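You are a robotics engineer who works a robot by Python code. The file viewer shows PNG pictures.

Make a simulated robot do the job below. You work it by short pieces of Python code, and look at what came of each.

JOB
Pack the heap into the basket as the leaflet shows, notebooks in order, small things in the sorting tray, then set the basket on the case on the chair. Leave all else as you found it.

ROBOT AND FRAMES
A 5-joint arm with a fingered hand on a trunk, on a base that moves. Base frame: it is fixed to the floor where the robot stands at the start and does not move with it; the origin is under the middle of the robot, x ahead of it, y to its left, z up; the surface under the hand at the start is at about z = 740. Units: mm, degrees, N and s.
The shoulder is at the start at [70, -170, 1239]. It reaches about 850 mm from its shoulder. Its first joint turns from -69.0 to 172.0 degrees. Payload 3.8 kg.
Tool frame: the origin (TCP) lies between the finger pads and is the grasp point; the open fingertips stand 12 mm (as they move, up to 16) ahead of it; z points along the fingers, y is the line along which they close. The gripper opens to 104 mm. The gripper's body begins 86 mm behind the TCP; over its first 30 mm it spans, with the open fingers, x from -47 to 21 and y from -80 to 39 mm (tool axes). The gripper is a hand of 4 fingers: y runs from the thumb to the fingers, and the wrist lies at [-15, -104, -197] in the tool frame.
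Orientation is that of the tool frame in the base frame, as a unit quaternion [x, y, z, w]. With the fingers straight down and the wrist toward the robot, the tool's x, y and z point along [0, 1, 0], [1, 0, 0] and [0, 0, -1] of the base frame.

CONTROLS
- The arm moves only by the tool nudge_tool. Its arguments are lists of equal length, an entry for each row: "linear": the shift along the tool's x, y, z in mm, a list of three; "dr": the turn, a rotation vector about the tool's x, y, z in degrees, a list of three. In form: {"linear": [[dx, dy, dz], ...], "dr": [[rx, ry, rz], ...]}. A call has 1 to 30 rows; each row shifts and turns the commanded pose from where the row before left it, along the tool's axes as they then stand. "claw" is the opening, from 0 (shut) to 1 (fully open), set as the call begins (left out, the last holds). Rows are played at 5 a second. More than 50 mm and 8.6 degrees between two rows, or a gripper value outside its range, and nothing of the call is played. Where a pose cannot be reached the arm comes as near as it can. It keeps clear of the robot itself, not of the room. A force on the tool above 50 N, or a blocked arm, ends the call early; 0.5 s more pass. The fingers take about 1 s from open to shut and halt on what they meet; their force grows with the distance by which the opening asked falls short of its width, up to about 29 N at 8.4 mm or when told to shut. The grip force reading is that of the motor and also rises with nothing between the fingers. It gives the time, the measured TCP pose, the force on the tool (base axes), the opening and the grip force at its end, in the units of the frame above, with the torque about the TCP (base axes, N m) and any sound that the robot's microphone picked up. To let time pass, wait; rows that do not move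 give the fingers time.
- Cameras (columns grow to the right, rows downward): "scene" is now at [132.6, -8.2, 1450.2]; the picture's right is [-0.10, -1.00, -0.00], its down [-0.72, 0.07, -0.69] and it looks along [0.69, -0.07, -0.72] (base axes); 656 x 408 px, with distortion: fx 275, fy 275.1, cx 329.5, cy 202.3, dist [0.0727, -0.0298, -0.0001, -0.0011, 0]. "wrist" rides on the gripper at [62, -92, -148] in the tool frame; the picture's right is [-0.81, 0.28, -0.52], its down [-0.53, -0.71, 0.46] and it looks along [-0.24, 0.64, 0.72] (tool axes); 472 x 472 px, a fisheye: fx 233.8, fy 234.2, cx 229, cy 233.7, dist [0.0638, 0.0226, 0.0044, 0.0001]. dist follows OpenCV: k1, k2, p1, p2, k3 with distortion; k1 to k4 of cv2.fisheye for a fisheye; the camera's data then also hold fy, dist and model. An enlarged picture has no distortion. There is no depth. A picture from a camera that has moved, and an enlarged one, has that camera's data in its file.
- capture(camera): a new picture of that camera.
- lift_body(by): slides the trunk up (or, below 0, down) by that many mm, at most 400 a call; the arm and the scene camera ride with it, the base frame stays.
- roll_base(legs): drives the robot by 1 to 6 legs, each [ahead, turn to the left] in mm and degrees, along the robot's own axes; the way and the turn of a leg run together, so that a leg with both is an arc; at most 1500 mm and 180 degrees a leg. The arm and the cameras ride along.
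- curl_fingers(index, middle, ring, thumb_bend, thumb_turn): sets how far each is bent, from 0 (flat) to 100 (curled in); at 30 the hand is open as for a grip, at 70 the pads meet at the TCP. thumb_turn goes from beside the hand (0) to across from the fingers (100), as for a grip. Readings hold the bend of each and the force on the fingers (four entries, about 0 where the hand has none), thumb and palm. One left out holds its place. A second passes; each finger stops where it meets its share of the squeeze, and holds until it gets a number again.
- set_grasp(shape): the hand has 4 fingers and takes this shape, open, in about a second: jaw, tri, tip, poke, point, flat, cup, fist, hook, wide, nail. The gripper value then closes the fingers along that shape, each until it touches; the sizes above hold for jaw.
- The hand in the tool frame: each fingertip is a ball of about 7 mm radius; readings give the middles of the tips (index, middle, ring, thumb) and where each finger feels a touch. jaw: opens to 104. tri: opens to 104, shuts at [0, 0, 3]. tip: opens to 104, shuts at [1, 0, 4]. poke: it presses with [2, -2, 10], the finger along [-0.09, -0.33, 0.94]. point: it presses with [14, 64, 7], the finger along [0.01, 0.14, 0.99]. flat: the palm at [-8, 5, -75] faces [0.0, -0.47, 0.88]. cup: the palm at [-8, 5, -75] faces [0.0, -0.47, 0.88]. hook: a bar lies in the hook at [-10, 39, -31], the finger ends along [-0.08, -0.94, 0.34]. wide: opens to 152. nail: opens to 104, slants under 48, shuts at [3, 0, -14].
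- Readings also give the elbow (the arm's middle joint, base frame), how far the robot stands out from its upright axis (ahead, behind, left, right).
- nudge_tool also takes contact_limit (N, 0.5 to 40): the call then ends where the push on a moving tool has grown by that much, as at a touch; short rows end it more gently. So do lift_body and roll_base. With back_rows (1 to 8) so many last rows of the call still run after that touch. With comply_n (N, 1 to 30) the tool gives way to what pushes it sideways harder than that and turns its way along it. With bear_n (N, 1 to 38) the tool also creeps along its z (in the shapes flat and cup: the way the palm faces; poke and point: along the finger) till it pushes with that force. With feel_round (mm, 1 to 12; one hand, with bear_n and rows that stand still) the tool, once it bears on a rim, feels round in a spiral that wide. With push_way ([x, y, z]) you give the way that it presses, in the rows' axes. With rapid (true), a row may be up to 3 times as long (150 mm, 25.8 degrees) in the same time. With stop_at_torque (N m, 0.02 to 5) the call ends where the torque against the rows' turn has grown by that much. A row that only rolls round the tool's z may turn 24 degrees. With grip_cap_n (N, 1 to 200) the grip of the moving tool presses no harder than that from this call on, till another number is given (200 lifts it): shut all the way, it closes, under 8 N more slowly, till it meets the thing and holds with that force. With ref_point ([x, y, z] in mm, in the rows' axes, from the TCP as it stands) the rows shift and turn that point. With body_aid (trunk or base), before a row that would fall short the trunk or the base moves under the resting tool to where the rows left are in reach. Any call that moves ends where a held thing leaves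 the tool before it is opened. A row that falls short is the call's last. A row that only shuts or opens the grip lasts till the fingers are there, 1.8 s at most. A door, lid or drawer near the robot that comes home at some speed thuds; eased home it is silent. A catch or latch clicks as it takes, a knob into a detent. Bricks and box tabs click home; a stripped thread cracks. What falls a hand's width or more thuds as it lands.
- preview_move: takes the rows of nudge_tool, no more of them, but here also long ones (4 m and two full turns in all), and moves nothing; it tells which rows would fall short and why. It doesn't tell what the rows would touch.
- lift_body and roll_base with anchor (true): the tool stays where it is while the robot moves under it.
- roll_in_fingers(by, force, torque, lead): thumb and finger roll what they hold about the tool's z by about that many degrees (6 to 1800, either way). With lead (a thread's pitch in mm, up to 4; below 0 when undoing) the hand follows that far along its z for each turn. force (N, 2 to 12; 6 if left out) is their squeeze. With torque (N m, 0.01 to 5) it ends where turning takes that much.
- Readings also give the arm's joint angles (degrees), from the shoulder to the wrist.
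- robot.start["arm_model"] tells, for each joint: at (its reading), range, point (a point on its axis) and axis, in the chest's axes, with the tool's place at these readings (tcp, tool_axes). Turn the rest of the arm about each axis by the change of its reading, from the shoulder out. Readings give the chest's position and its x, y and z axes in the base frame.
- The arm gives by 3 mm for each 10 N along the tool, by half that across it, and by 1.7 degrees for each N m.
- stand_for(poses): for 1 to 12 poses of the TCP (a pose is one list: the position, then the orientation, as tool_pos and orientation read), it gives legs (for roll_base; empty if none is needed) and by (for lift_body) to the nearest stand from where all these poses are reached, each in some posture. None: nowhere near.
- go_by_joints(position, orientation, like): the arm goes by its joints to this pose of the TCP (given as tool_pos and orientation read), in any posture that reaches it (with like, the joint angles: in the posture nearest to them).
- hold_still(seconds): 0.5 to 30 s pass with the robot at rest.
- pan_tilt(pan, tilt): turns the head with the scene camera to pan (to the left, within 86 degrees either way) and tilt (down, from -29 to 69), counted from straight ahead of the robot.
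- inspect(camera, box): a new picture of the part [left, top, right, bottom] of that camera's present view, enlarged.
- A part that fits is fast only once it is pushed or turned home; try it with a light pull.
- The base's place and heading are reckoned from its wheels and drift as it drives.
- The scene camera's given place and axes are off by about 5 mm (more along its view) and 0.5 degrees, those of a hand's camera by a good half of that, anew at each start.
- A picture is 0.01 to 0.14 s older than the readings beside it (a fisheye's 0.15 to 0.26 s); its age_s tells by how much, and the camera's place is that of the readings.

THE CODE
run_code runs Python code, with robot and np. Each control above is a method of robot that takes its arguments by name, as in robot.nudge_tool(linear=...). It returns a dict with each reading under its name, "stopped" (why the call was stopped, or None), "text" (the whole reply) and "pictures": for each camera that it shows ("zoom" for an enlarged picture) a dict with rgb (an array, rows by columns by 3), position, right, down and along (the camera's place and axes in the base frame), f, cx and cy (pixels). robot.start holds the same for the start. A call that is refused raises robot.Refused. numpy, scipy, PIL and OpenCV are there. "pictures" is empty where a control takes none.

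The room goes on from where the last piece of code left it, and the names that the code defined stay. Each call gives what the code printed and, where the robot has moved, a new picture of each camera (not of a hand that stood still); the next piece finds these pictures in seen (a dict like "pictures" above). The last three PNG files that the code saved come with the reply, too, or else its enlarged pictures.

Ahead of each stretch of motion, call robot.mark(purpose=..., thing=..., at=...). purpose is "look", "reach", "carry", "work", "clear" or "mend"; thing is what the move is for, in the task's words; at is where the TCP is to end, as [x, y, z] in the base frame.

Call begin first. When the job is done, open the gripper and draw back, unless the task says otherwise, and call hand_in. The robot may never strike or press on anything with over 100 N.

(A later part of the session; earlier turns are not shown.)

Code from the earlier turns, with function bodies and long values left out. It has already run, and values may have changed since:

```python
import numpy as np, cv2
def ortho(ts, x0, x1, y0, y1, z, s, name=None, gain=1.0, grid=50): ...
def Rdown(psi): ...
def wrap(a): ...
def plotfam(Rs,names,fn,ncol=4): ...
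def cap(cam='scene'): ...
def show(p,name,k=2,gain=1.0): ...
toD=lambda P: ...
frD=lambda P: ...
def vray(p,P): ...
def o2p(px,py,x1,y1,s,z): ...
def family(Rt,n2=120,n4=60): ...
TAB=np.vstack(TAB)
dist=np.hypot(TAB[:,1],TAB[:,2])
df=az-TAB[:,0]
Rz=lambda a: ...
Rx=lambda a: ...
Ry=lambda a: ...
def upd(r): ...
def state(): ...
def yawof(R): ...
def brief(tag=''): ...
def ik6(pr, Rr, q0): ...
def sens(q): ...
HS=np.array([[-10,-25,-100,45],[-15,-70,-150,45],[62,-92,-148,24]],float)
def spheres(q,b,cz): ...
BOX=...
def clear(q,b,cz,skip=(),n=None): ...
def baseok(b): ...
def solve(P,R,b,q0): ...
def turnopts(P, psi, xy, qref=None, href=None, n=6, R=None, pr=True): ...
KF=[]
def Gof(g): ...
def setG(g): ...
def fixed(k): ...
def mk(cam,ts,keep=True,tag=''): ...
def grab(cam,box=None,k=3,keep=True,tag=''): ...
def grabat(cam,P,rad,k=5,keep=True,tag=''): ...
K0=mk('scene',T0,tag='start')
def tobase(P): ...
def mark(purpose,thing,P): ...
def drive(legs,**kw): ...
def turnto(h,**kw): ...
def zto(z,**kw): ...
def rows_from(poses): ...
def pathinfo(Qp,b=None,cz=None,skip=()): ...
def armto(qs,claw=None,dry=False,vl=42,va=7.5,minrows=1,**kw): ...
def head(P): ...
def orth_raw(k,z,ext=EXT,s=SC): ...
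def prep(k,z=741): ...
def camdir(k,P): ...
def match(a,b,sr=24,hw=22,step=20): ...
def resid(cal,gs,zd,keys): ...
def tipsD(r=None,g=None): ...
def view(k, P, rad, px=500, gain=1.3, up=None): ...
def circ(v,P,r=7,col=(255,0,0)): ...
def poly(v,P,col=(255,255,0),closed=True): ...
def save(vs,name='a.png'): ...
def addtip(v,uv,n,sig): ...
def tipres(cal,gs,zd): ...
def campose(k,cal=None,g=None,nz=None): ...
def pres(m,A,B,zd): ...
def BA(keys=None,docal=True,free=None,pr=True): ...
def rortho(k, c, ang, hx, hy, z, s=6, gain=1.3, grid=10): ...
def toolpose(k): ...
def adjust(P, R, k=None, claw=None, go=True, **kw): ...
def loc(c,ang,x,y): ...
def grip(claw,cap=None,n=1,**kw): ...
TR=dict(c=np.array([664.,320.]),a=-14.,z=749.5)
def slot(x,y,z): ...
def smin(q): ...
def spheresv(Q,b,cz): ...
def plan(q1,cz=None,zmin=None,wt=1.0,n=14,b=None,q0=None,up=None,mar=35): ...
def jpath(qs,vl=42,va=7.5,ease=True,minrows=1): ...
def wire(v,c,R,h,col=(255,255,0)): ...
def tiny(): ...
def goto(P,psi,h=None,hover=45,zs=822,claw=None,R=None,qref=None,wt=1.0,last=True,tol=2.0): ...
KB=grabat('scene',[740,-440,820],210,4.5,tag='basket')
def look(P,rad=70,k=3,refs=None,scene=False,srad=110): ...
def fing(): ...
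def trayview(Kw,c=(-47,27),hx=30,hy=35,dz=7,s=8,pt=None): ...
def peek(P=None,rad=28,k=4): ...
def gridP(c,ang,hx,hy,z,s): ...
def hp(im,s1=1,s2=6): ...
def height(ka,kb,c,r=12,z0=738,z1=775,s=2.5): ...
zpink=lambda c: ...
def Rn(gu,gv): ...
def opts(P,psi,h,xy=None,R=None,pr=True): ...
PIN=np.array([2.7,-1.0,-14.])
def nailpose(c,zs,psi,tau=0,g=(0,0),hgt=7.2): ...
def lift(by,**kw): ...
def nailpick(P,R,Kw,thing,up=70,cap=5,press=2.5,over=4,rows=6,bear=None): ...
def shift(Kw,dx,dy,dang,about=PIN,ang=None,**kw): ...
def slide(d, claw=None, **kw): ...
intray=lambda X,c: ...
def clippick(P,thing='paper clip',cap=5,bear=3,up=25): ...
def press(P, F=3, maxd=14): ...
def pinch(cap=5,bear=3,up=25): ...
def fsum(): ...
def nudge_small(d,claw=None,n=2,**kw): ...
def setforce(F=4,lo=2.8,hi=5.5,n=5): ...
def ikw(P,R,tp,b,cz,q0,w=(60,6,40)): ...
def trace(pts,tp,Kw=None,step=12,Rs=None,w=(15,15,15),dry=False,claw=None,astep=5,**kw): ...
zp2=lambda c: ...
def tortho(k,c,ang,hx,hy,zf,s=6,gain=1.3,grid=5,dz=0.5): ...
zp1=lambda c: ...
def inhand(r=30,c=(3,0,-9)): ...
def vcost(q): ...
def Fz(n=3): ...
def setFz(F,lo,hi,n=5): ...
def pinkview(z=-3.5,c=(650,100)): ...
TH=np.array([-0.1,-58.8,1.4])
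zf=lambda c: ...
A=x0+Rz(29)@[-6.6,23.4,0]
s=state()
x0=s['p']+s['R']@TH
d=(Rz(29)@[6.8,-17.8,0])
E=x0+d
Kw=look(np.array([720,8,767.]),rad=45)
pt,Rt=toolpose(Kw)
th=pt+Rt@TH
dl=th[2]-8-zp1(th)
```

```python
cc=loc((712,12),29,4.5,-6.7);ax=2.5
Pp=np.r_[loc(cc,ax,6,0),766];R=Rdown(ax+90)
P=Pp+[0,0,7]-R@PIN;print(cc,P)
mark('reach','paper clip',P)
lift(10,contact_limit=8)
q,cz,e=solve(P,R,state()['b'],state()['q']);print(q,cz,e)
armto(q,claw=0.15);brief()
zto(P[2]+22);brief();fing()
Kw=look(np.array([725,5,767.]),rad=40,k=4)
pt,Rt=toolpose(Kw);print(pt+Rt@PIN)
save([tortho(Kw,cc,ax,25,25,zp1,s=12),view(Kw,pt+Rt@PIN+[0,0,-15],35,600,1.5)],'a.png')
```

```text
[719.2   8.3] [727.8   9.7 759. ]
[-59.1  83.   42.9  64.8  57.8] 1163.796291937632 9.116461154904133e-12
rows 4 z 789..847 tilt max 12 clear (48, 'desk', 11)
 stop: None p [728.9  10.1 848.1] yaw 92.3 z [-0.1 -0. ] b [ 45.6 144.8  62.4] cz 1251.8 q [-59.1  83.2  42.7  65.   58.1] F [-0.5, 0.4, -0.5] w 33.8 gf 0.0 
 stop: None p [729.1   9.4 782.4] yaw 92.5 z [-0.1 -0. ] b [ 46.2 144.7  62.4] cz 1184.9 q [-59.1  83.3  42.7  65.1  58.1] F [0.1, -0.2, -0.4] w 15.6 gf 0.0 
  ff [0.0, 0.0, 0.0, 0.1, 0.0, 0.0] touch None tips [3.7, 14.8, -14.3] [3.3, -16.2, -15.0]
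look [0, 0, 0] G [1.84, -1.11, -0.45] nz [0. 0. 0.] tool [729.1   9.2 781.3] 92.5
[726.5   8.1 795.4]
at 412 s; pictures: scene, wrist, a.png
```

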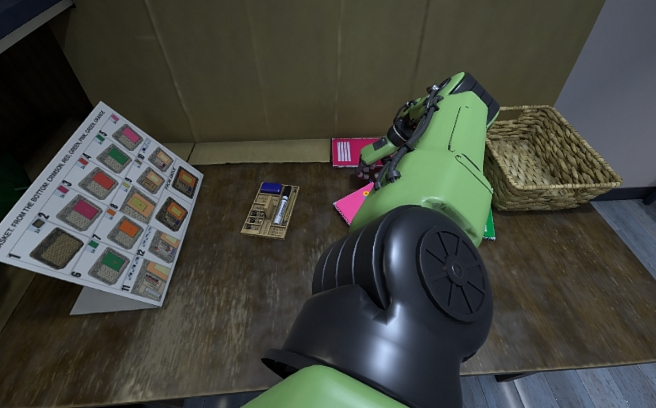

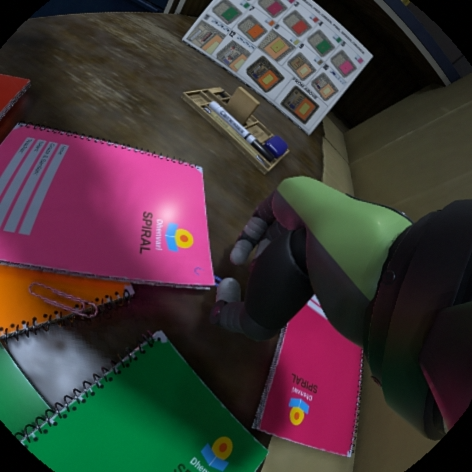

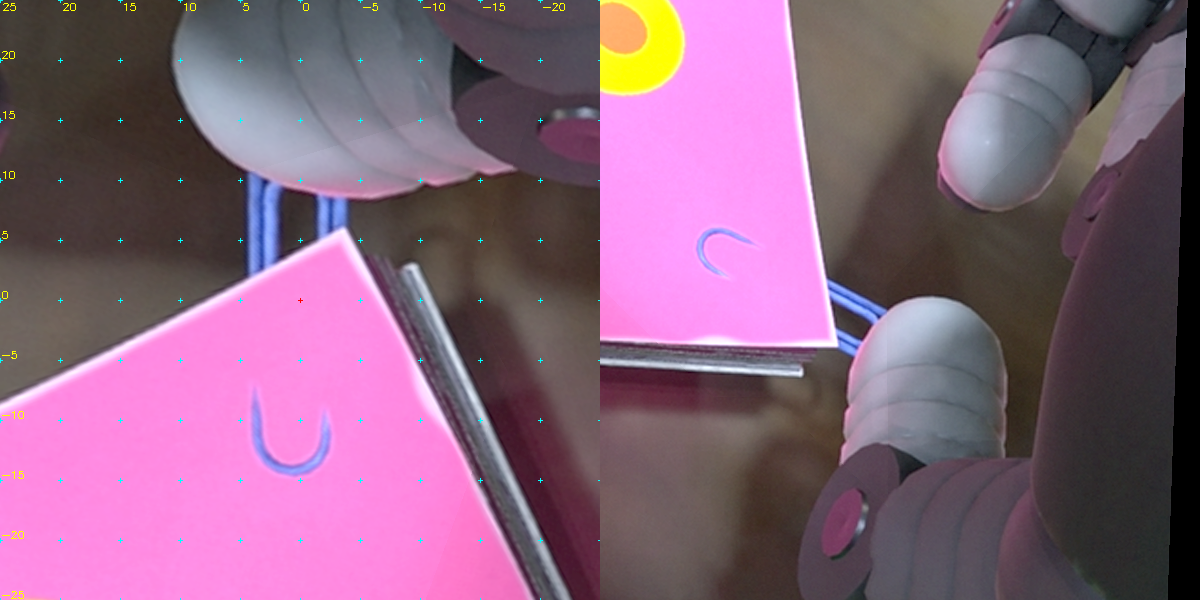

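```python
K5=look(np.array([700,20,765.]),rad=45,k=4)
for k in KF[-14:]:
    if k['cam']=='wrist' and k is not K5:
        print(k['i'],toolpose(k)[0],[height(k,K5,c,z0=750,z1=780) for c in [(693,28),(680,22),(668,15)]])
print([round(zp1(c),1) for c in [(693,28),(680,22),(668,15),(705,8),(725,8)]])
```

```text
look [0, 0, 0] G [1.84, -1.11, -0.45] nz [0. 0. 0.] tool [729.1   9.2 781.3] 92.5
46 [642.3  94.9 765.6] [(767.6, 0.72), (766.8, 0.49), (763.3, 0.4)]
47 [642.9  94.  771.7] [(768.3, 0.61), (767.7, 0.46), (761.1, 0.41)]
48 [646.8  95.8 790. ] [(766.6, 0.94), (766.3, 0.94), (765.8, 0.92)]
49 [651.1 103.  791.6] [(766.5, 0.94), (766.3, 0.92), (765.6, 0.89)]
50 [654.  127.3 799.3] [(765.6, 0.93), (765.5, 0.93), (764.7, 0.9)]
51 [694.1  80.8 768.4] [(767.6, 0.94), (767.3, 0.92), (766.9, 0.91)]
52 [694.1  81.3 768. ] [(766.6, 0.95), (766.3, 0.93), (765.7, 0.92)]
53 [644.1 124.5 802.7] [(768.1, 0.97), (767.8, 0.94), (767.2, 0.93)]
54 [702.5  76.  778.7] [(765.9, 0.16), (760.2, 0.37), (765.6, 0.55)]
55 [717.9  63.1 779.5] [(766.4, 0.12), (753.1, 0.36), (765.9, 0.4)]
56 [700.2  80.5 776. ] [(765.8, 0.08), (760.5, 0.36), (766.1, 0.54)]
57 [714.6  68.9 778.3] [(766.5, 0.09), (751.2, 0.3), (765.5, 0.34)]
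58 [729.1   9.2 781.3] [(764.7, 1.0), (763.2, 1.0), (759.5, 1.0)]
[np.float64(764.8), np.float64(764.2), np.float64(763.8), np.float64(766.8), np.float64(768.2)]
at 412 s; pictures: 915_zoom.png, 916_zoom.png, 917_zoom.png
```

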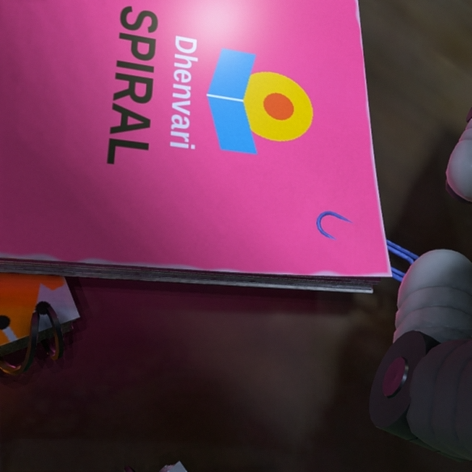

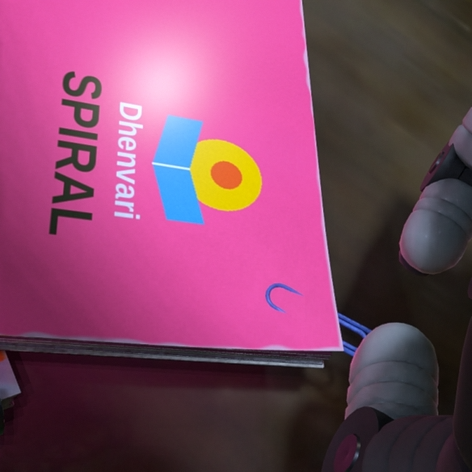

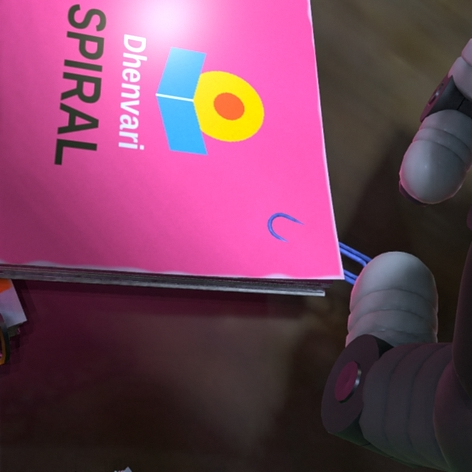

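```python
zq=lambda c:zp1(c)+1.8
GPn=np.array([3.2,-2,-14.5])
def ov(K,c,ang,zf,tips,s=12,h=25,r=5.5):
    im=tortho(K,c,ang,h,h,zf,s=s);pt,Rt=toolpose(K)
    for t in tips:
        X=pt+Rt@np.array(t,float);l=Rz(-ang)@(X-[c[0],c[1],0]);print('tip local',l[:2],'bottom rel',X[2]-7-zf(X))
        cv2.circle(im,(int((h-l[1])*s),int((h-l[0])*s)),int(r*s),(255,255,0),1)
    return im
a=ov(K5,cc,ax,zq,[[3.7,14.8,-14.3],[3.3,-16.2,-15],[4.3,7.2,-14.5],[2.2,-11.2,-15.5],GPn])
save([a],'a.png')
```

```text
tip local [ 6.3 15.3] bottom rel 19.5283764738208
tip local [  6.7 -15.7] bottom rel 18.39517792070899
tip local [5.7 7.7] bottom rel 19.329012542606165
tip local [  7.8 -10.7] bottom rel 19.107228414366546
tip local [ 6.8 -1.5] bottom rel 18.714615355189608
at 412 s; pictures: a.png
```

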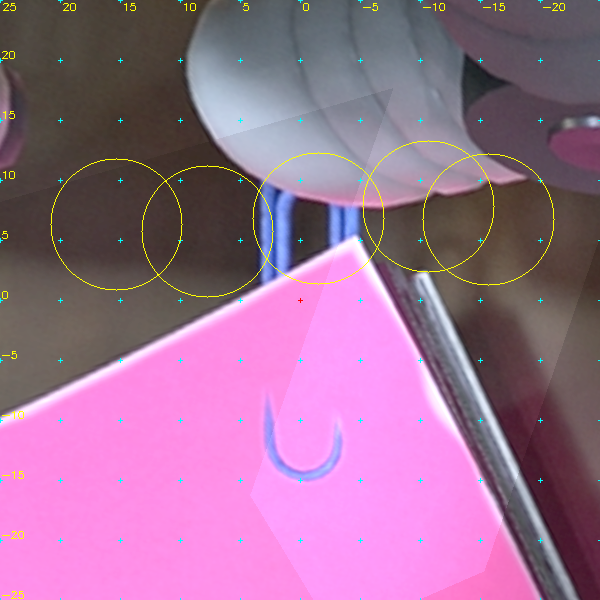

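```python
SLP=GPn.copy()
nudge_small(Rz(ax)@[1.2,-0.5,0],n=1)
lift(-21,contact_limit=2);brief();fing()
Kw=look(np.array([722,8,769.]),rad=25,k=4)
a=ov(Kw,cc,ax,zq,[[4.3,7.2,-14.5],[2.2,-11.2,-15.5],GPn],s=10)
save([a,inhand(25)['rgb'][:, :][np.linspace(0,449,500).astype(int)]],'a.png')
```

```text
stop: None p [730.2   9.6 758.9] yaw 92.3 z [-0.  -0.5] b [ 45.8 144.4  62.4] cz 1164.0 q [-59.3  83.4  42.8  64.5  58.2] F [0.1, -0.2, 0.8] w 15.6 gf 0.1 
  ff [0.0, 0.1, 0.0, 0.0, 0.1, 0.0] touch None tips [3.7, 14.8, -14.3] [3.3, -16.2, -15.0]
look [0, 0, 0] G [1.84, -1.11, -0.45] nz [0. 0. 0.] tool [730.    9.2 759.3] 92.3
tip local [6.6 7.8] bottom rel -2.856279626574292
tip local [  8.7 -10.6] bottom rel -2.918627513013462
tip local [ 7.7 -1.4] bottom rel -3.391140342593644
at 414 s; pictures: scene, wrist, a.png
```

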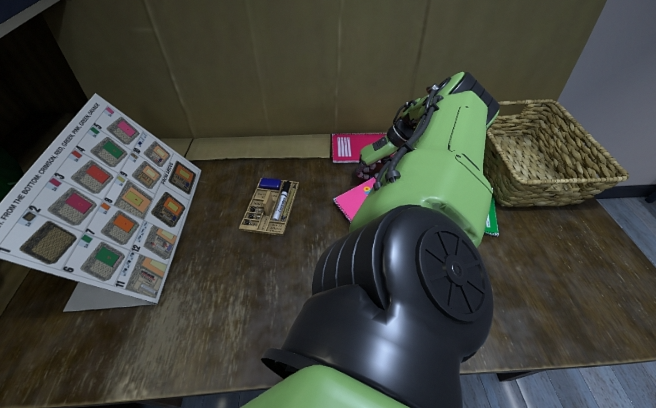

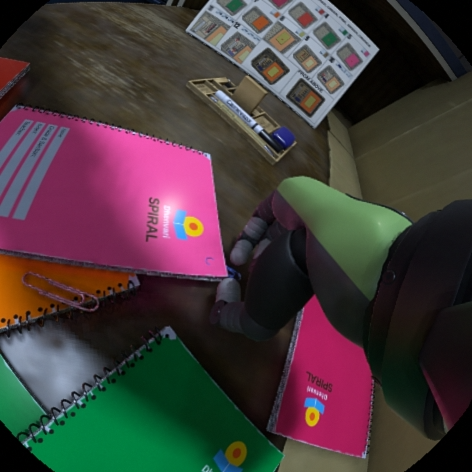

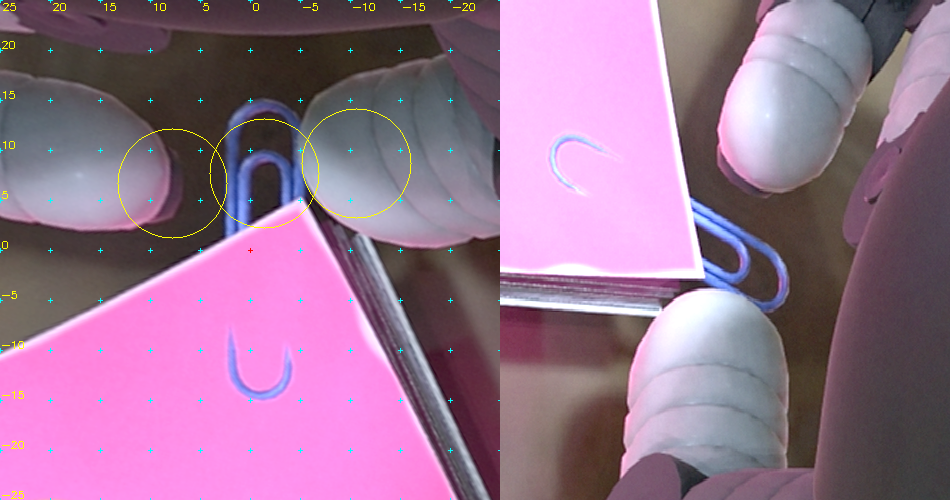

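```python
nudge_small([0,0,1.0],n=1);brief()
grip(0,cap=2,n=6);brief();fing()
Kw=look(np.array([722,8,769.]),rad=25,k=4)
a=ov(Kw,cc,ax,zq,[GPn],s=10)
save([a,inhand(25)['rgb'][np.linspace(0,449,500).astype(int)]],'a.png')
```

```text
stop: None p [729.    8.5 760.3] yaw 92.3 z [-0.1 -0.4] b [ 45.7 144.4  62.4] cz 1164.1 q [-59.3  83.4  42.7  64.8  58.2] F [0.0, 0.2, -0.5] w 15.6 gf 0.2 
 stop: None p [729.1   8.6 760.4] yaw 92.3 z [-0.1 -0.4] b [ 45.6 144.4  62.4] cz 1164.1 q [-59.3  83.4  42.7  64.8  58.2] F [-0.2, 0.6, -0.1] w 0.7 gf 2.3 
  ff [2.4, 0.0, 0.0, 0.0, 4.7, 0.0] touch [[3.1, 0.8, -8.2], None, None, [1.9, -6.7, -8.3]] tips [3.9, 6.1, -12.6] [3.0, -11.2, -15.1]
look [0, 0, 0] G [1.84, -1.11, -0.45] nz [0. 0. 0.] tool [729.2   9.  761.6] 92.4
tip local [ 6.9 -1.6] bottom rel -1.0338966628314665
at 416 s; pictures: scene, wrist, a.png
```

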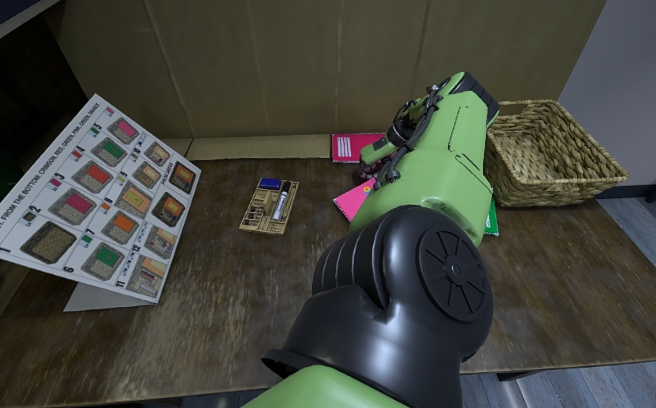

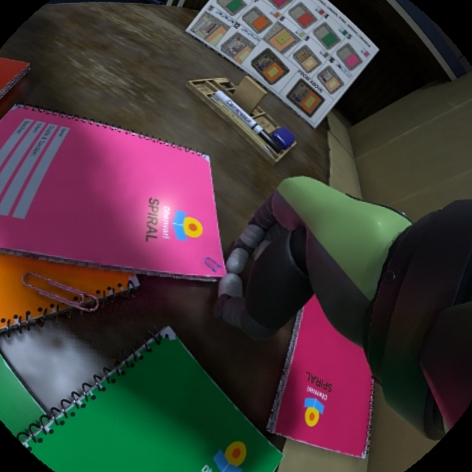

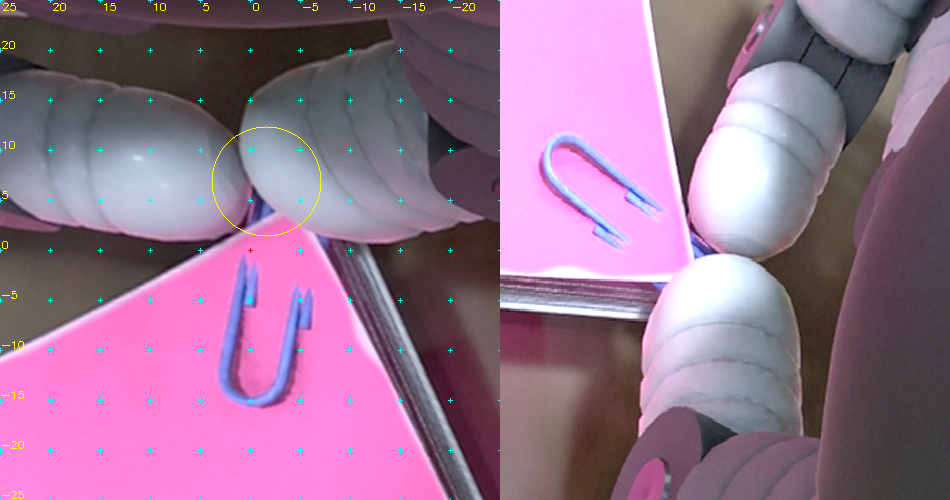

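```python
mark('carry','paper clip',slot(-73,-43.5,750))
lift(25,contact_limit=8);brief();fing()
save([inhand(30)],'a.png')
```

```text
stop: None p [730.8   9.5 785. ] yaw 92.3 z [-0.1 -0.4] b [ 46.1 145.   62.4] cz 1190.8 q [-59.4  83.4  42.8  64.6  58.2] F [-0.1, 1.0, -0.5] w 0.7 gf 2.0 
  ff [2.4, 0.0, 0.1, 0.0, 4.9, 0.0] touch [[3.2, 1.4, -8.1], None, None, [3.2, -7.2, -7.8]] tips [3.9, 6.1, -12.6] [4.0, -12.6, -15.4]
at 419 s; pictures: scene, wrist, a.png
```

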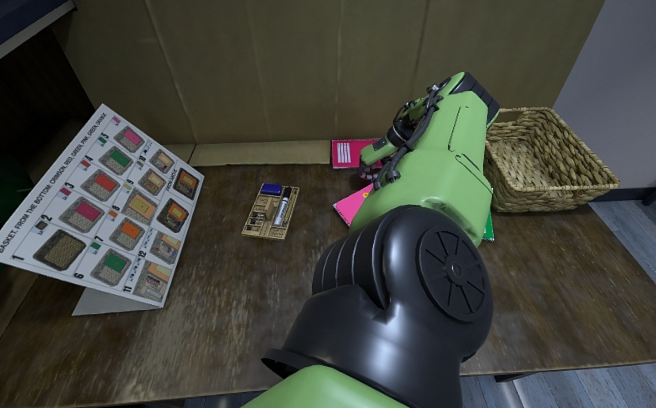

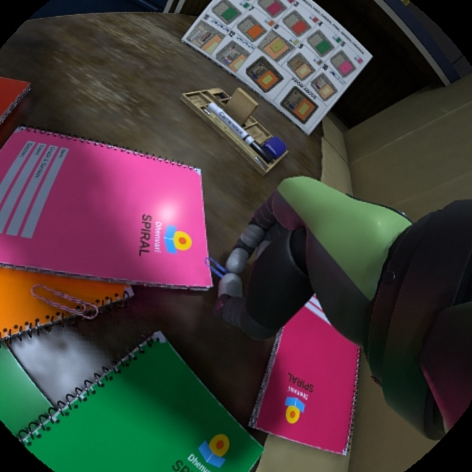

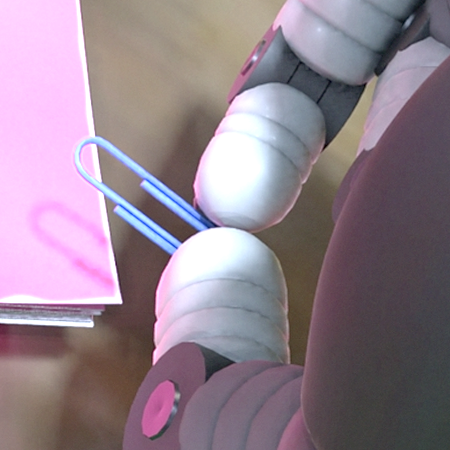

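```python
CC=np.array([11,-3,-8.3])  # clip centre in the tool frame
for ps in (150,158,166,-14):
    R=Rdown(ps);P=slot(-73,-43.5,751)-R@CC;print(ps,P)
    for h in (62.4,55,48,70): opts(P,ps,h)
print(HS)
tiny()
```

```text
150 [583.7 304.2 742.7]
  h62 [-61 121  84  50  44] cz1109 mg5 s3/11 cl143
  h55 [-51 132  88  56  50] cz1025 mg15 s4/20 cl143
  h70 [-66 111  81  49  39] cz1157 mg0 s3/8 cl143
158 [582.2 304.4 742.7]
  h62 [-63 125  82  54  38] cz1109 mg3 s4/12 cl143
  h55 [-53 135  86  60  45] cz1024 mg12 s4/21 cl143
166 [580.6 304.5 742.7]
  h62 [-66 128  80  58  32] cz1112 mg0 s4/12 cl143
  h55 [-56 138  83  64  38] cz1030 mg9 s4/21 cl143
-14 [581.1 281.7 742.7]
  h62 [ -10   37  117 -101   85] cz1174 mg14 s6/31 cl96
  h70 [-20  39 106 -87  98] cz1257 mg28 s5/27 cl143
[[ -10.  -25. -100.   45.]
 [ -15.  -70. -150.   45.]
 [  62.  -92. -148.   24.]]
at 419 s; pictures: a.png
```

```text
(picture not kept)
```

```python
R=Rdown(152);P=slot(-76,-43.5,751.5)-R@CC
mark('carry','paper clip',P)
goto(P,152,hover=22,zs=785);fing()
Kw=look(slot(-70,-30,749),rad=55)
pt,Rt=toolpose(Kw);print('clip in tray frame',intray(pt+Rt@CC,(0,0)) if False else Rz(-TR['a'])@(pt+Rt@CC-np.r_[TR['c'],0]))
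a=rortho(Kw,slot(-73,-43.5,0),TR['a'],32,36,749.5,8,1.5,5)
b=rortho(Kw,slot(-73,-43.5,0),TR['a'],32,36,(pt+Rt@CC)[2],8,1.5,5)
save([a,b],'a.png')
```

```text
rows 11 z 787..838 tilt max 6 clear (33, 'fin', 11)
goto stop: None p [579.8 304.5 767. ] yaw 152.1 z [-0.3  0. ] b [ 45.2 143.8  62.4] cz 1131.4 q [-61.2 122.3  84.3  51.5  42.5] F [0.5, -0.8, -0.1] w 0.8 gf 2.3 
  ff [2.4, 0.0, 0.0, 0.0, 5.2, 0.0] touch [[1.4, 1.8, -8.7], None, None, [2.6, -7.0, -8.8]] tips [3.9, 6.1, -12.6] [4.0, -12.6, -15.4]
look [0, 0, 0] G [1.84, -1.11, -0.45] nz [0. 0. 0.] tool [580.5 304.9 766.2] 152.1
clip in tray frame [-75.8 -43.6 774.5]
at 423 s; pictures: scene, wrist, a.png
```

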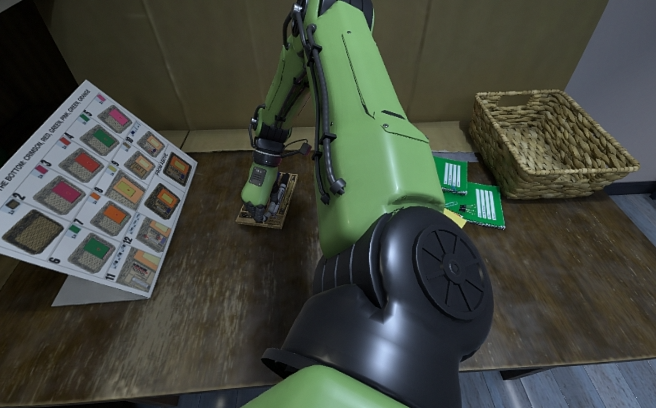

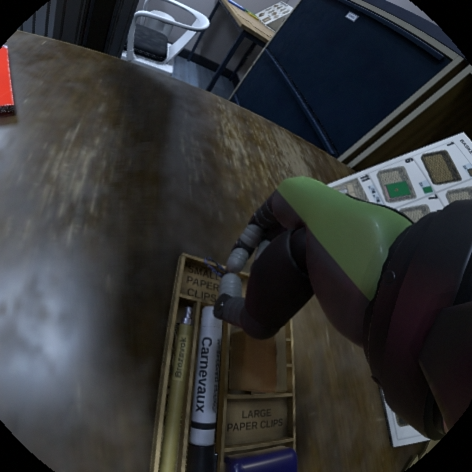

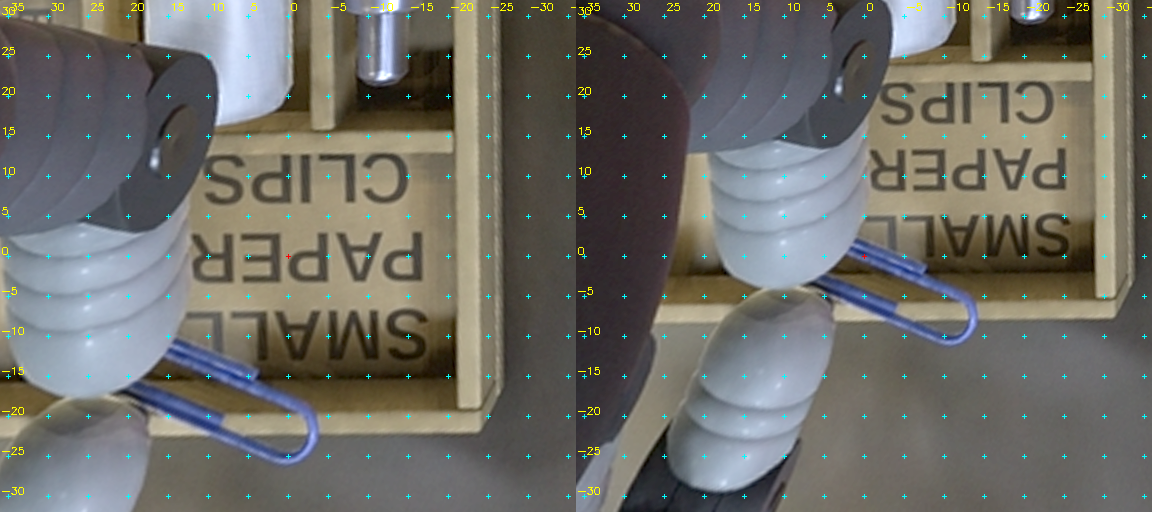

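```python
lift(-23.5,contact_limit=2);brief()
mark('clear','paper clip',state()['p']+[0,0,40])
grip(0.12,n=3);brief();fing()
lift(45)
Kw=look(slot(-70,-30,749),rad=55)
a=rortho(Kw,slot(-73,-43.5,0),TR['a'],32,36,743,8,1.5,5)
save([a],'a.png')
```

```text
stop: the force on the tool changed by as much as was asked; the commanded pose is now the measured one p [579.  304.8 748.4] yaw 152.0 z [-0.6  0.1] b [ 45.1 144.   62.4] cz 1111.3 q [-61.  122.3  84.1  52.   42.6] F [-0.1, 0.0, 1.2] w 1.3 gf 1.9 
 stop: None p [579.1 304.7 748.1] yaw 152.0 z [-0.6  0.1] b [ 45.3 144.1  62.4] cz 1111.3 q [-61.  122.2  84.1  52.   42.6] F [-0.6, -0.2, 0.5] w 14.2 gf 0.1 
  ff [0.0, 0.1, 0.0, 0.0, 1.5, 0.1] touch [None, None, None, [-0.8, -28.3, -9.7]] tips [2.2, 12.2, -12.8] [2.1, -17.6, -15.3]
look [6, 0, 5] G [1.79, -1.1, -0.44] nz [-0.9  0.5  1.3] tool [580.5 304.1 792.9] 152.1
at 427 s; pictures: scene, wrist, a.png
```

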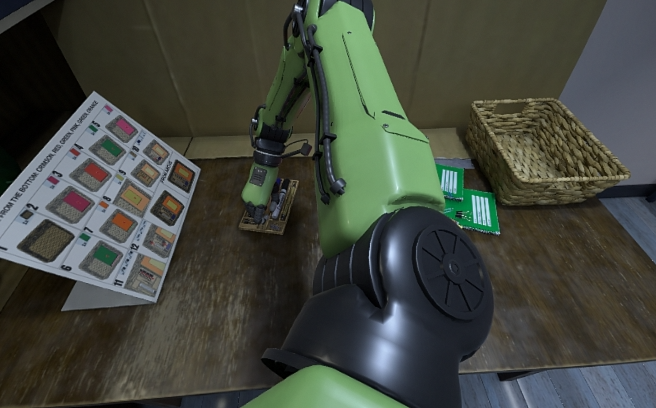

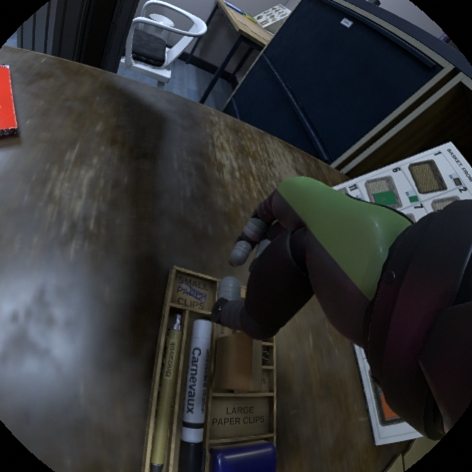

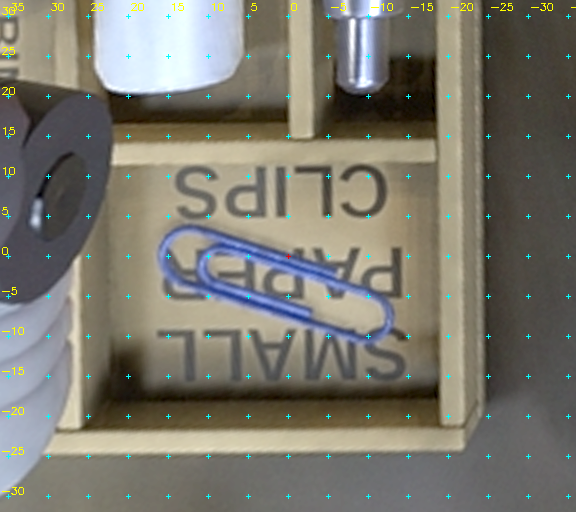

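```python
print(TAB.shape)
ds=np.arange(350,900,25);dfs=np.arange(-180,181,10)
print('     '+' '.join('%4d'%d for d in dfs[::1]))
for D in ds:
    row=[]
    for d in dfs:
        m=(abs(dist-D)<12.5)&(abs(wrap(df-d))<5)
        row.append('%4d'%TAB[m,9].max() if m.any() else '   .')
    print('%4d '%D+' '.join(row))
print(TAB[:3])
a=ortho(fixed(K0),780,1000,-160,160,751,3,'a.png',gain=1.3,grid=25)
b=ortho(fixed(KB),520,960,-640,-270,885,2,'b.png',gain=1.3,grid=25)
b=ortho(fixed(KB),520,960,-640,-270,745,2,'c.png',gain=1.3,grid=25)
```

```text
(561861, 10)
     -180 -170 -160 -150 -140 -130 -120 -110 -100  -90  -80  -70  -60  -50  -40  -30  -20  -10    0   10   20   30   40   50   60   70   80   90  100  110  120  130  140  150  160  170  180
 350    .    6    6   12   12   14   12   10    8    9   12   16   21   26   34   34   21    .    .    .    .    .   10   11    .    .    .    .    .    .    .    .    .    .    .    .    .
 375    .    .    6    9   12   16   16   14   12   11   14   18   21   28   34   36   26    .    .    .    4    8   14   16    6    .    .    .    .    .    .    .    .    .    .    .    .
 400    .    .    6    9   13   15   17   18   16   14   15   18   23   27   34   38   36    .    .    .    7   14   19   22   16    .    .    .    .    .    .    .    .    .    .    .    .
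 425    .    .    6    9   13   15   18   20   19   17   15   19   23   28   35   41   40   10    .    8   14   20   24   29   22    .    .    .    .    .    .    .    .    .    .    .    .
 450    .    .    6    9   13   15   18   20   21   20   18   20   23   28   35   43   43   22   10   14   20   24   27   33   28   17    .    .    .    .    .    .    .    .    .    .    .
 475    .    .    6    9   13   15   18   20   21   22   22   20   23   28   35   44   45   34   18   22   26   27   33   35   31   10    .    .    .    .    .    .    .    .    .    .    .
 500    .    .    6    9   13   16   18   20   21   22   22   22   24   28   34   43   47   46   28   28   31   33   37   38   30   23    .    .    .    .    .    .    .    .    .    .    .
 525    .    .    6   10   13   16   18   20   21   23   24   23   25   29   33   41   49   50   38   34   36   36   38   37   34   31    .    .    .    .    .    .    .    .    .    .    .
 550    .    .    6   10   14   16   18   20   21   22   26   26   26   29   33   39   51   51   48   42   41   42   44   29   38   31    8    .    .    .    .    .    .    .    .    .    .
 575    .    .    6   10   14   17   19   20   21   22   25   28   29   29   33   38   50   53   54   50   46   45   48   44   41   36   12    .    .    .    .    .    .    .    .    .    .
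 600    .    .    7   11   14   17   19   21   22   22   24   27   30   32   33   37   43   55   56   56   51   50   51   48   45   41   14    .    .    .    .    .    .    .    .    .    .
 625    .    .    8   12   14   17   19   21   22   22   22   26   29   32   35   36   39   56   57   58   56   55   54   51   46   42   15    .    .    .    .    .    .    .    .    .    .
 650    .    .    8   12   15   18   20   21   22   22   22   24   27   31   34   36   38   44   58   59   59   58   54   50   44   41   17    .    .    .    .    .    .    .    .    .    .
 675    .    .    5    9   15   18   20   21   22   22   22   22   26   28   31   34   36   39   54   58   59   52   51   48   44   38   17    .    .    .    .    .    .    .    .    .    .
 700    .    .    .    5   11   15   18   21   22   22   22   22   24   26   29   30   31   37   49   56   58   52   52   48   42   38   17    .    .    .    .    .    .    .    .    .    .
 725    .    .    .    .    6   11   15   19   21   22   22   22   22   24   26   27   27   26   48   52   50   54   48   46   42   36   15    .    .    .    .    .    .    .    .    .    .
 750    .    .    .    .    .    .   11   16   18   21   22   23   25   23   23   23   23   31   45   53   54   52   48   45   40   35   11    .    .    .    4    .    .    .    .    .    .
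 775    .    .    .    .    .    .    .    .   16   18   20   22   26   28   26   24   20   32   43   52   52   50   46   44   38   34    .    .    .    4    4    .    .    .    .    .    .
 800    .    .    .    .    .    .    .    .    .   15   17   20   24   28   30   30   26   32   44   51   50   48   45   41   36   32    .    .    .    .    .    .    .    .    .    .    .
 825    .    .    .    .    .    .    .    .    .    .    .   15   22   26   30   31   31   34   45   48   48   46   42   38   34   30    .    .    .    .    .    .    .    .    .    .    .
 850    .    .    .    .    .    .    .    .    .    .    .    .   12   18   24   28   28   28   42   44   44   42   40   36   32   23    .    .    .    .    .    .    .    .    .    .    .
 875    .    .    .    .    .    .    .    .    .    .    .    .    .    8    8   16   18   18   34   40   40   40   37   33   28    .    .    .    .    .    .    .    .    .    .    .    .
[[-130.5   99.9 -441.4 -658.9  -30.5   27.3   84.   -80.1  138.9   33.1]
 [-130.5  105.9 -436.9 -652.4  -30.5   27.3   86.   -82.1  138.9   32.9]
 [-130.5  111.7 -432.4 -645.6  -30.5   27.3   88.   -84.1  138.9   30.9]]
at 427 s; pictures: a.png, b.png, c.png
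```

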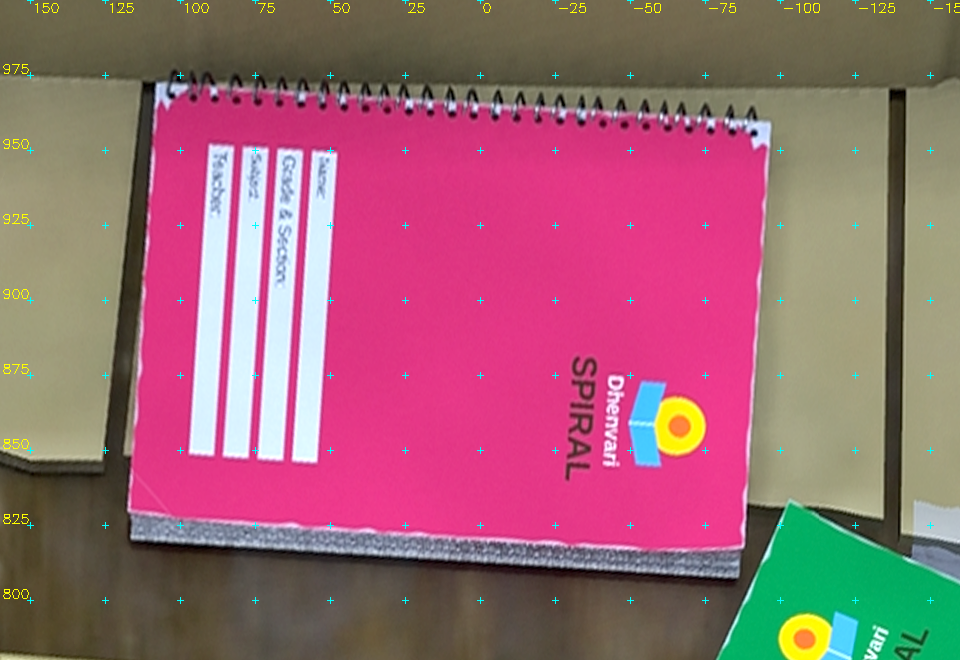

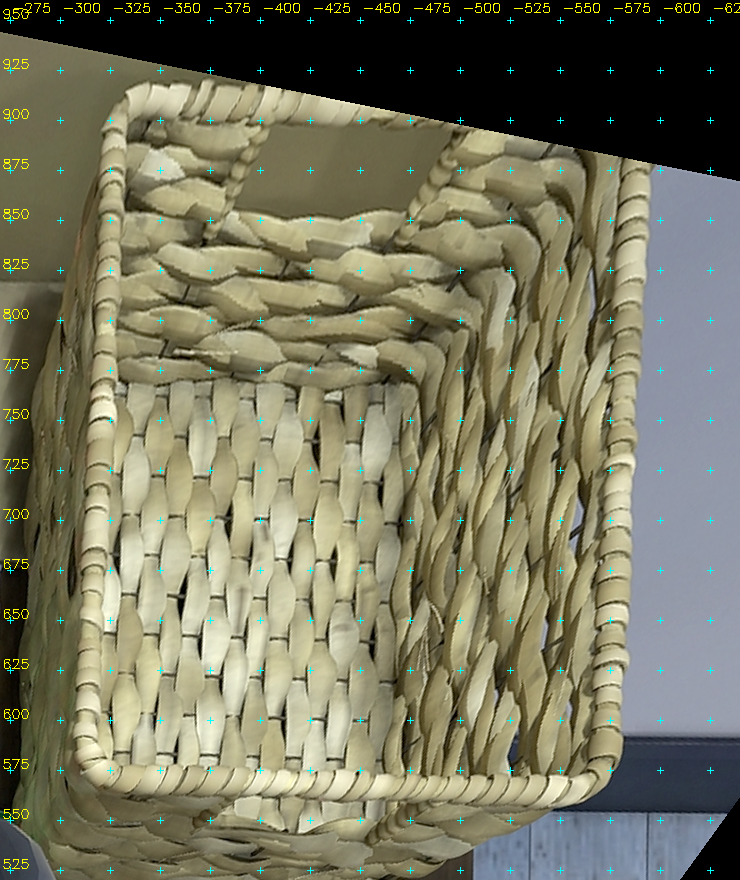

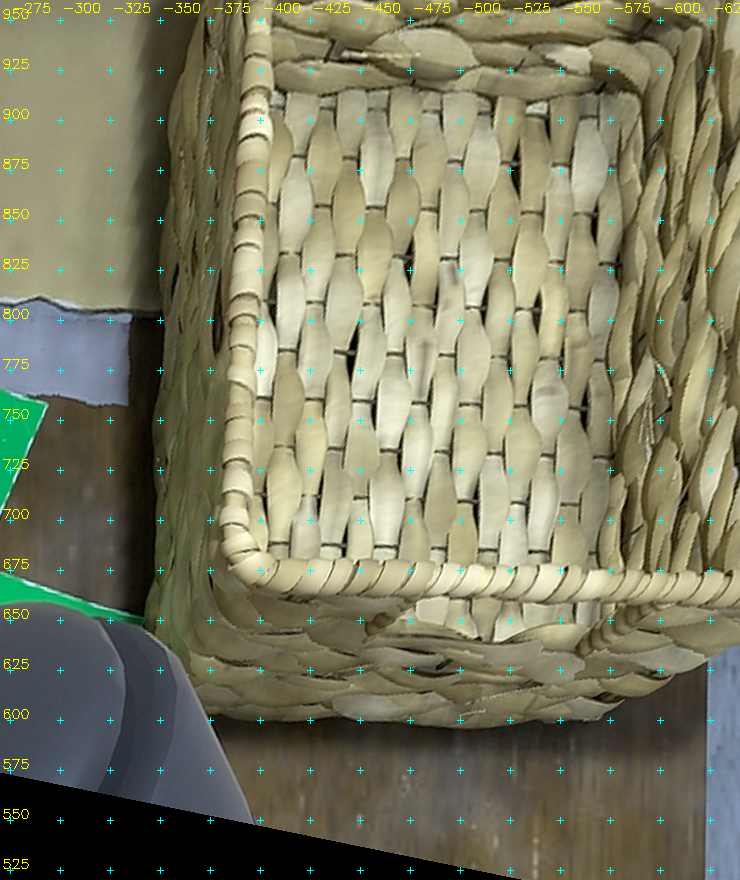

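```python
xyA=state()['b'][:2];xyB=np.array([46,-190.])
BOX0=dict(BOX)
for nm,P,ps,xy in [('crimson A',[868,30,735],-3,xyA),('crimson dragA',[840,15,760],-3,xyA),('crimson B',[868,30,735],-3,xyB),('basket far B',[805,-460,740],-3,xyB),('regrasp1',[470,-380,733],110,xyB),('regrasp2',[470,-380,733],-70,xyB),('red',[425,-25,733],170,xyB),('greenA',[720,-165,740],-24,xyB),('pink',[610,25,745],117,xyB),('greenB',[615,-225,733],-20,xyB),('orange',[575,-55,740],-38,xyB),('small',[581,285,745],-14,xyB),('small',[581,304,745],152,xyB),('large',[699,320,745],-14,xyB),('tray',[650,313,780],76,xyB),('tray in',[672,-452,790],-3,xyB)]:
    print(nm,P,ps);turnopts(np.array(P,float),ps,xy,n=5)
tiny()
```

```text
crimson A [868, 30, 735] -3
  c0.6 h103 [106. 123.  30. -76. -22.] cz880 mg24 [ 7. 39.] (51, 'desk', 3)
  c1.0 h102 [105. 121.  33. -80. -21.] cz858 mg26 [ 7. 31.] (35, 'desk', 3)
  c4.6 h15 [ 74.  14.  39. -76.   6.] cz909 mg37 [ 24. 213.] (41, 'desk', 3)
crimson dragA [840, 15, 760] -3
  c0.6 h106 [109. 128.  39. -83. -25.] cz894 mg19 [ 7. 41.] (48, 'desk', 3)
  c0.8 h108 [110. 131.  37. -79. -26.] cz923 mg16 [ 8. 54.] (67, 'desk', 3)
  c5.5 h100 [-64.  51.  11.  31. 146.] cz1175 mg2 [11. 22.] (160, 'desk', 7)
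  c21.1 h13 [ 67.  11.   5. -35.   7.] cz1177 mg3 [75. 61.] (160, 'desk', 7)
  c22.2 h11 [ 61.   9.  21. -45.   7.] cz1161 mg19 [ 94. 129.] (160, 'desk', 7)
crimson B [868, 30, 735] -3
  c2.4 h63 [ 49.  38.  24. -50.  42.] cz1158 mg22 [15. 31.] (135, 'desk', 7)
  c4.7 h68 [ 53.  42.   8. -39.  42.] cz1182 mg6 [13. 17.] (135, 'desk', 7)
  c6709.9 h58 [ 54.  37.  48. -76.  36.] cz1015 mg39 [ 26844. 200737.] (71, 'desk', 3)
basket far B [805, -460, 740] -3
  c6.7 h80 [-56.  57.  16.  29. 129.] cz1187 mg10 [ 7. 20.] (-5, 'basket', 7)
  c6.9 h78 [-57.  59.  21.  25. 129.] cz1195 mg9 [ 7. 19.] (-5, 'basket', 7)
  c7.0 h77 [-58.  60.  23.  24. 129.] cz1197 mg8 [ 7. 18.] (-5, 'basket', 7)
  c7.1 h77 [-58.  61.  24.  23. 130.] cz1198 mg8 [ 7. 18.] (-5, 'basket', 7)
  c7.3 h83 [-56.  56.  10.  33. 130.] cz1177 mg8 [ 8. 22.] (-5, 'basket', 7)
regrasp1 [470, -380, 733] 110
  c4.4 h11 [-52. 134. 109.  36.  48.] cz1054 mg13 [ 3. 15.] (1, 'basket', 7)
  c4.9 h13 [-54. 132. 108.  35.  47.] cz1072 mg12 [ 3. 13.] (1, 'basket', 7)
  c6.6 h7 [-38. 141. 111.  46.  56.] cz957 mg6 [ 5. 38.] (1, 'basket', 7)
  c6.6 h17 [-60. 125. 105.  32.  42.] cz1115 mg6 [ 3. 10.] (1, 'basket', 7)
  c6.9 h18 [-61. 124. 105.  32.  42.] cz1123 mg5 [3. 9.] (1, 'basket', 7)
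regrasp2 [470, -380, 733] -70
  c0.1 h42 [-32.  35. 110. -97. 127.] cz1282 mg18 [ 5. 26.] (89, 'basket', 7)
  c0.2 h45 [-34.  34. 105. -92. 129.] cz1306 mg23 [ 6. 27.] (89, 'basket', 7)
  c0.4 h51 [-35.  32.  95. -83. 134.] cz1349 mg31 [ 7. 28.] (89, 'basket', 7)
  c0.8 h56 [-35.  30.  85. -75. 138.] cz1388 mg31 [ 8. 29.] (89, 'basket', 7)
  c1.9 h37 [ -28.   36.  119. -106.  121.] cz1231 mg9 [ 5. 27.] (89, 'basket', 7)
red [425, -25, 733] 170
  c1.7 h59 [-57. 137. 115.  31.  38.] cz1080 mg9 [ 3. 13.] (133, 'desk', 7)
  c2.8 h57 [-51. 141. 117.  35.  41.] cz1042 mg6 [ 3. 19.] (133, 'desk', 7)
  c2.8 h62 [-60. 134. 114.  29.  36.] cz1105 mg6 [ 3. 10.] (133, 'desk', 7)
greenA [720, -165, 740] -24
  c0.4 h51 [  5.  36.  82. -77.  74.] cz1240 mg38 [ 7. 33.] (46, 'basket', 5)
  c0.7 h56 [  1.  37.  70. -65.  81.] cz1303 mg50 [ 8. 29.] (73, 'basket', 5)
  c2.0 h46 [ 11.  35.  91. -88.  68.] cz1175 mg27 [ 8. 40.] (28, 'basket', 5)
pink [610, 25, 745] 117
  c0.0 h63 [-50. 117.  90.  33.  73.] cz1073 mg16 [ 5. 13.] (145, 'desk', 7)
  c0.0 h59 [-44. 124.  92.  36.  79.] cz1018 mg22 [ 5. 18.] (145, 'desk', 7)
  c0.1 h57 [-42. 127.  92.  38.  81.] cz996 mg20 [ 5. 21.] (145, 'desk', 7)
  c0.7 h68 [-53. 109.  88.  31.  69.] cz1117 mg13 [ 4. 10.] (145, 'desk', 7)
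  c1.4 h112 [-56.  53.  40.  54.  48.] cz1295 mg10 [ 3. 13.] (145, 'desk', 7)
greenB [615, -225, 733] -20
  c0.2 h51 [-20.  40. 101. -74.  88.] cz1265 mg41 [ 6. 28.] (57, 'basket', 6)
  c0.2 h47 [-16.  38. 105. -79.  81.] cz1237 mg36 [ 6. 29.] (54, 'basket', 6)
  c0.2 h52 [-21.  40.  99. -72.  90.] cz1273 mg43 [ 6. 28.] (57, 'basket', 7)
  c0.2 h53 [-22.  40.  99. -71.  90.] cz1277 mg44 [ 6. 28.] (57, 'basket', 7)
  c0.3 h58 [-26.  42.  94. -67.  97.] cz1301 mg40 [ 6. 27.] (57, 'basket', 7)
orange [575, -55, 740] -38
  c3.5 h67 [  -8.   36.  109. -111.  107.] cz1205 mg4 [ 6. 32.] (91, 'basket', 3)
small [581, 285, 745] -14
  c0.4 h93 [ 20.  40.  74. -99.  91.] cz1169 mg16 [ 7. 39.] (126, 'desk', 3)
  c0.5 h97 [ 16.  38.  58. -84.  97.] cz1260 mg31 [ 7. 24.] (145, 'desk', 7)
  c0.7 h101 [ 16.  38.  44. -72. 100.] cz1312 mg42 [ 8. 16.] (145, 'desk', 7)
  c0.8 h103 [ 17.  38.  39. -68. 101.] cz1324 mg37 [ 8. 14.] (145, 'desk', 7)
  c0.9 h105 [ 19.  38.  28. -61. 102.] cz1345 mg26 [ 9. 10.] (145, 'desk', 7)
small [581, 304, 745] 152
  c1.0 h98 [-53. 113.  43.  79.  69.] cz969 mg13 [ 7. 28.] (94, 'fin', 7)
  c1.7 h103 [-56. 105.  41.  77.  65.] cz1019 mg10 [ 6. 23.] (94, 'fin', 7)
  c2.1 h108 [-58.  99.  38.  77.  62.] cz1046 mg8 [ 6. 23.] (94, 'fin', 7)
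large [699, 320, 745] -14
  c0.5 h103 [ 40.  51.  18. -64.  81.] cz1186 mg16 [ 7. 20.] (92, 'fin', 7)
  c1.1 h98 [ 38.  49.  36. -78.  79.] cz1137 mg34 [ 9. 41.] (92, 'fin', 7)
  c1.6 h97 [ 39.  49.  40. -82.  78.] cz1114 mg33 [11. 58.] (92, 'fin', 7)
tray [650, 313, 780] 76
  c1.4 h79 [-55. 135.  68.  20. 137.] cz1014 mg11 [ 6. 28.] (148, 'fin', 7)
  c1.5 h112 [-56.  83.  53.  16. 112.] cz1212 mg10 [ 5. 11.] (148, 'fin', 7)
  c1.7 h83 [-57. 128.  69.  16. 133.] cz1055 mg9 [ 5. 20.] (148, 'fin', 7)
  c1.9 h107 [-57.  89.  58.  14. 115.] cz1193 mg9 [5. 9.] (148, 'fin', 7)
  c2.0 h77 [-54. 137.  67.  22. 138.] cz996 mg10 [ 6. 32.] (148, 'fin', 7)
tray in [672, -452, 790] -3
  c0.8 h54 [-49.  62.  69. -14. 108.] cz1347 mg17 [ 8. 20.] (45, 'basket', 7)
  c1.0 h52 [-52.  65.  73. -16. 110.] cz1333 mg14 [ 8. 17.] (45, 'basket', 7)
  c1.3 h57 [-44.  55.  59.  -9. 102.] cz1379 mg22 [10. 30.] (45, 'basket', 7)
  c2.4 h61 [-36.  48.  45.  -1.  96.] cz1413 mg30 [15. 36.] (45, 'basket', 7)
  c2.7 h47 [-57.  75.  81. -20. 118.] cz1299 mg9 [9. 9.] (45, 'basket', 7)
at 427 s; pictures: a.png
```

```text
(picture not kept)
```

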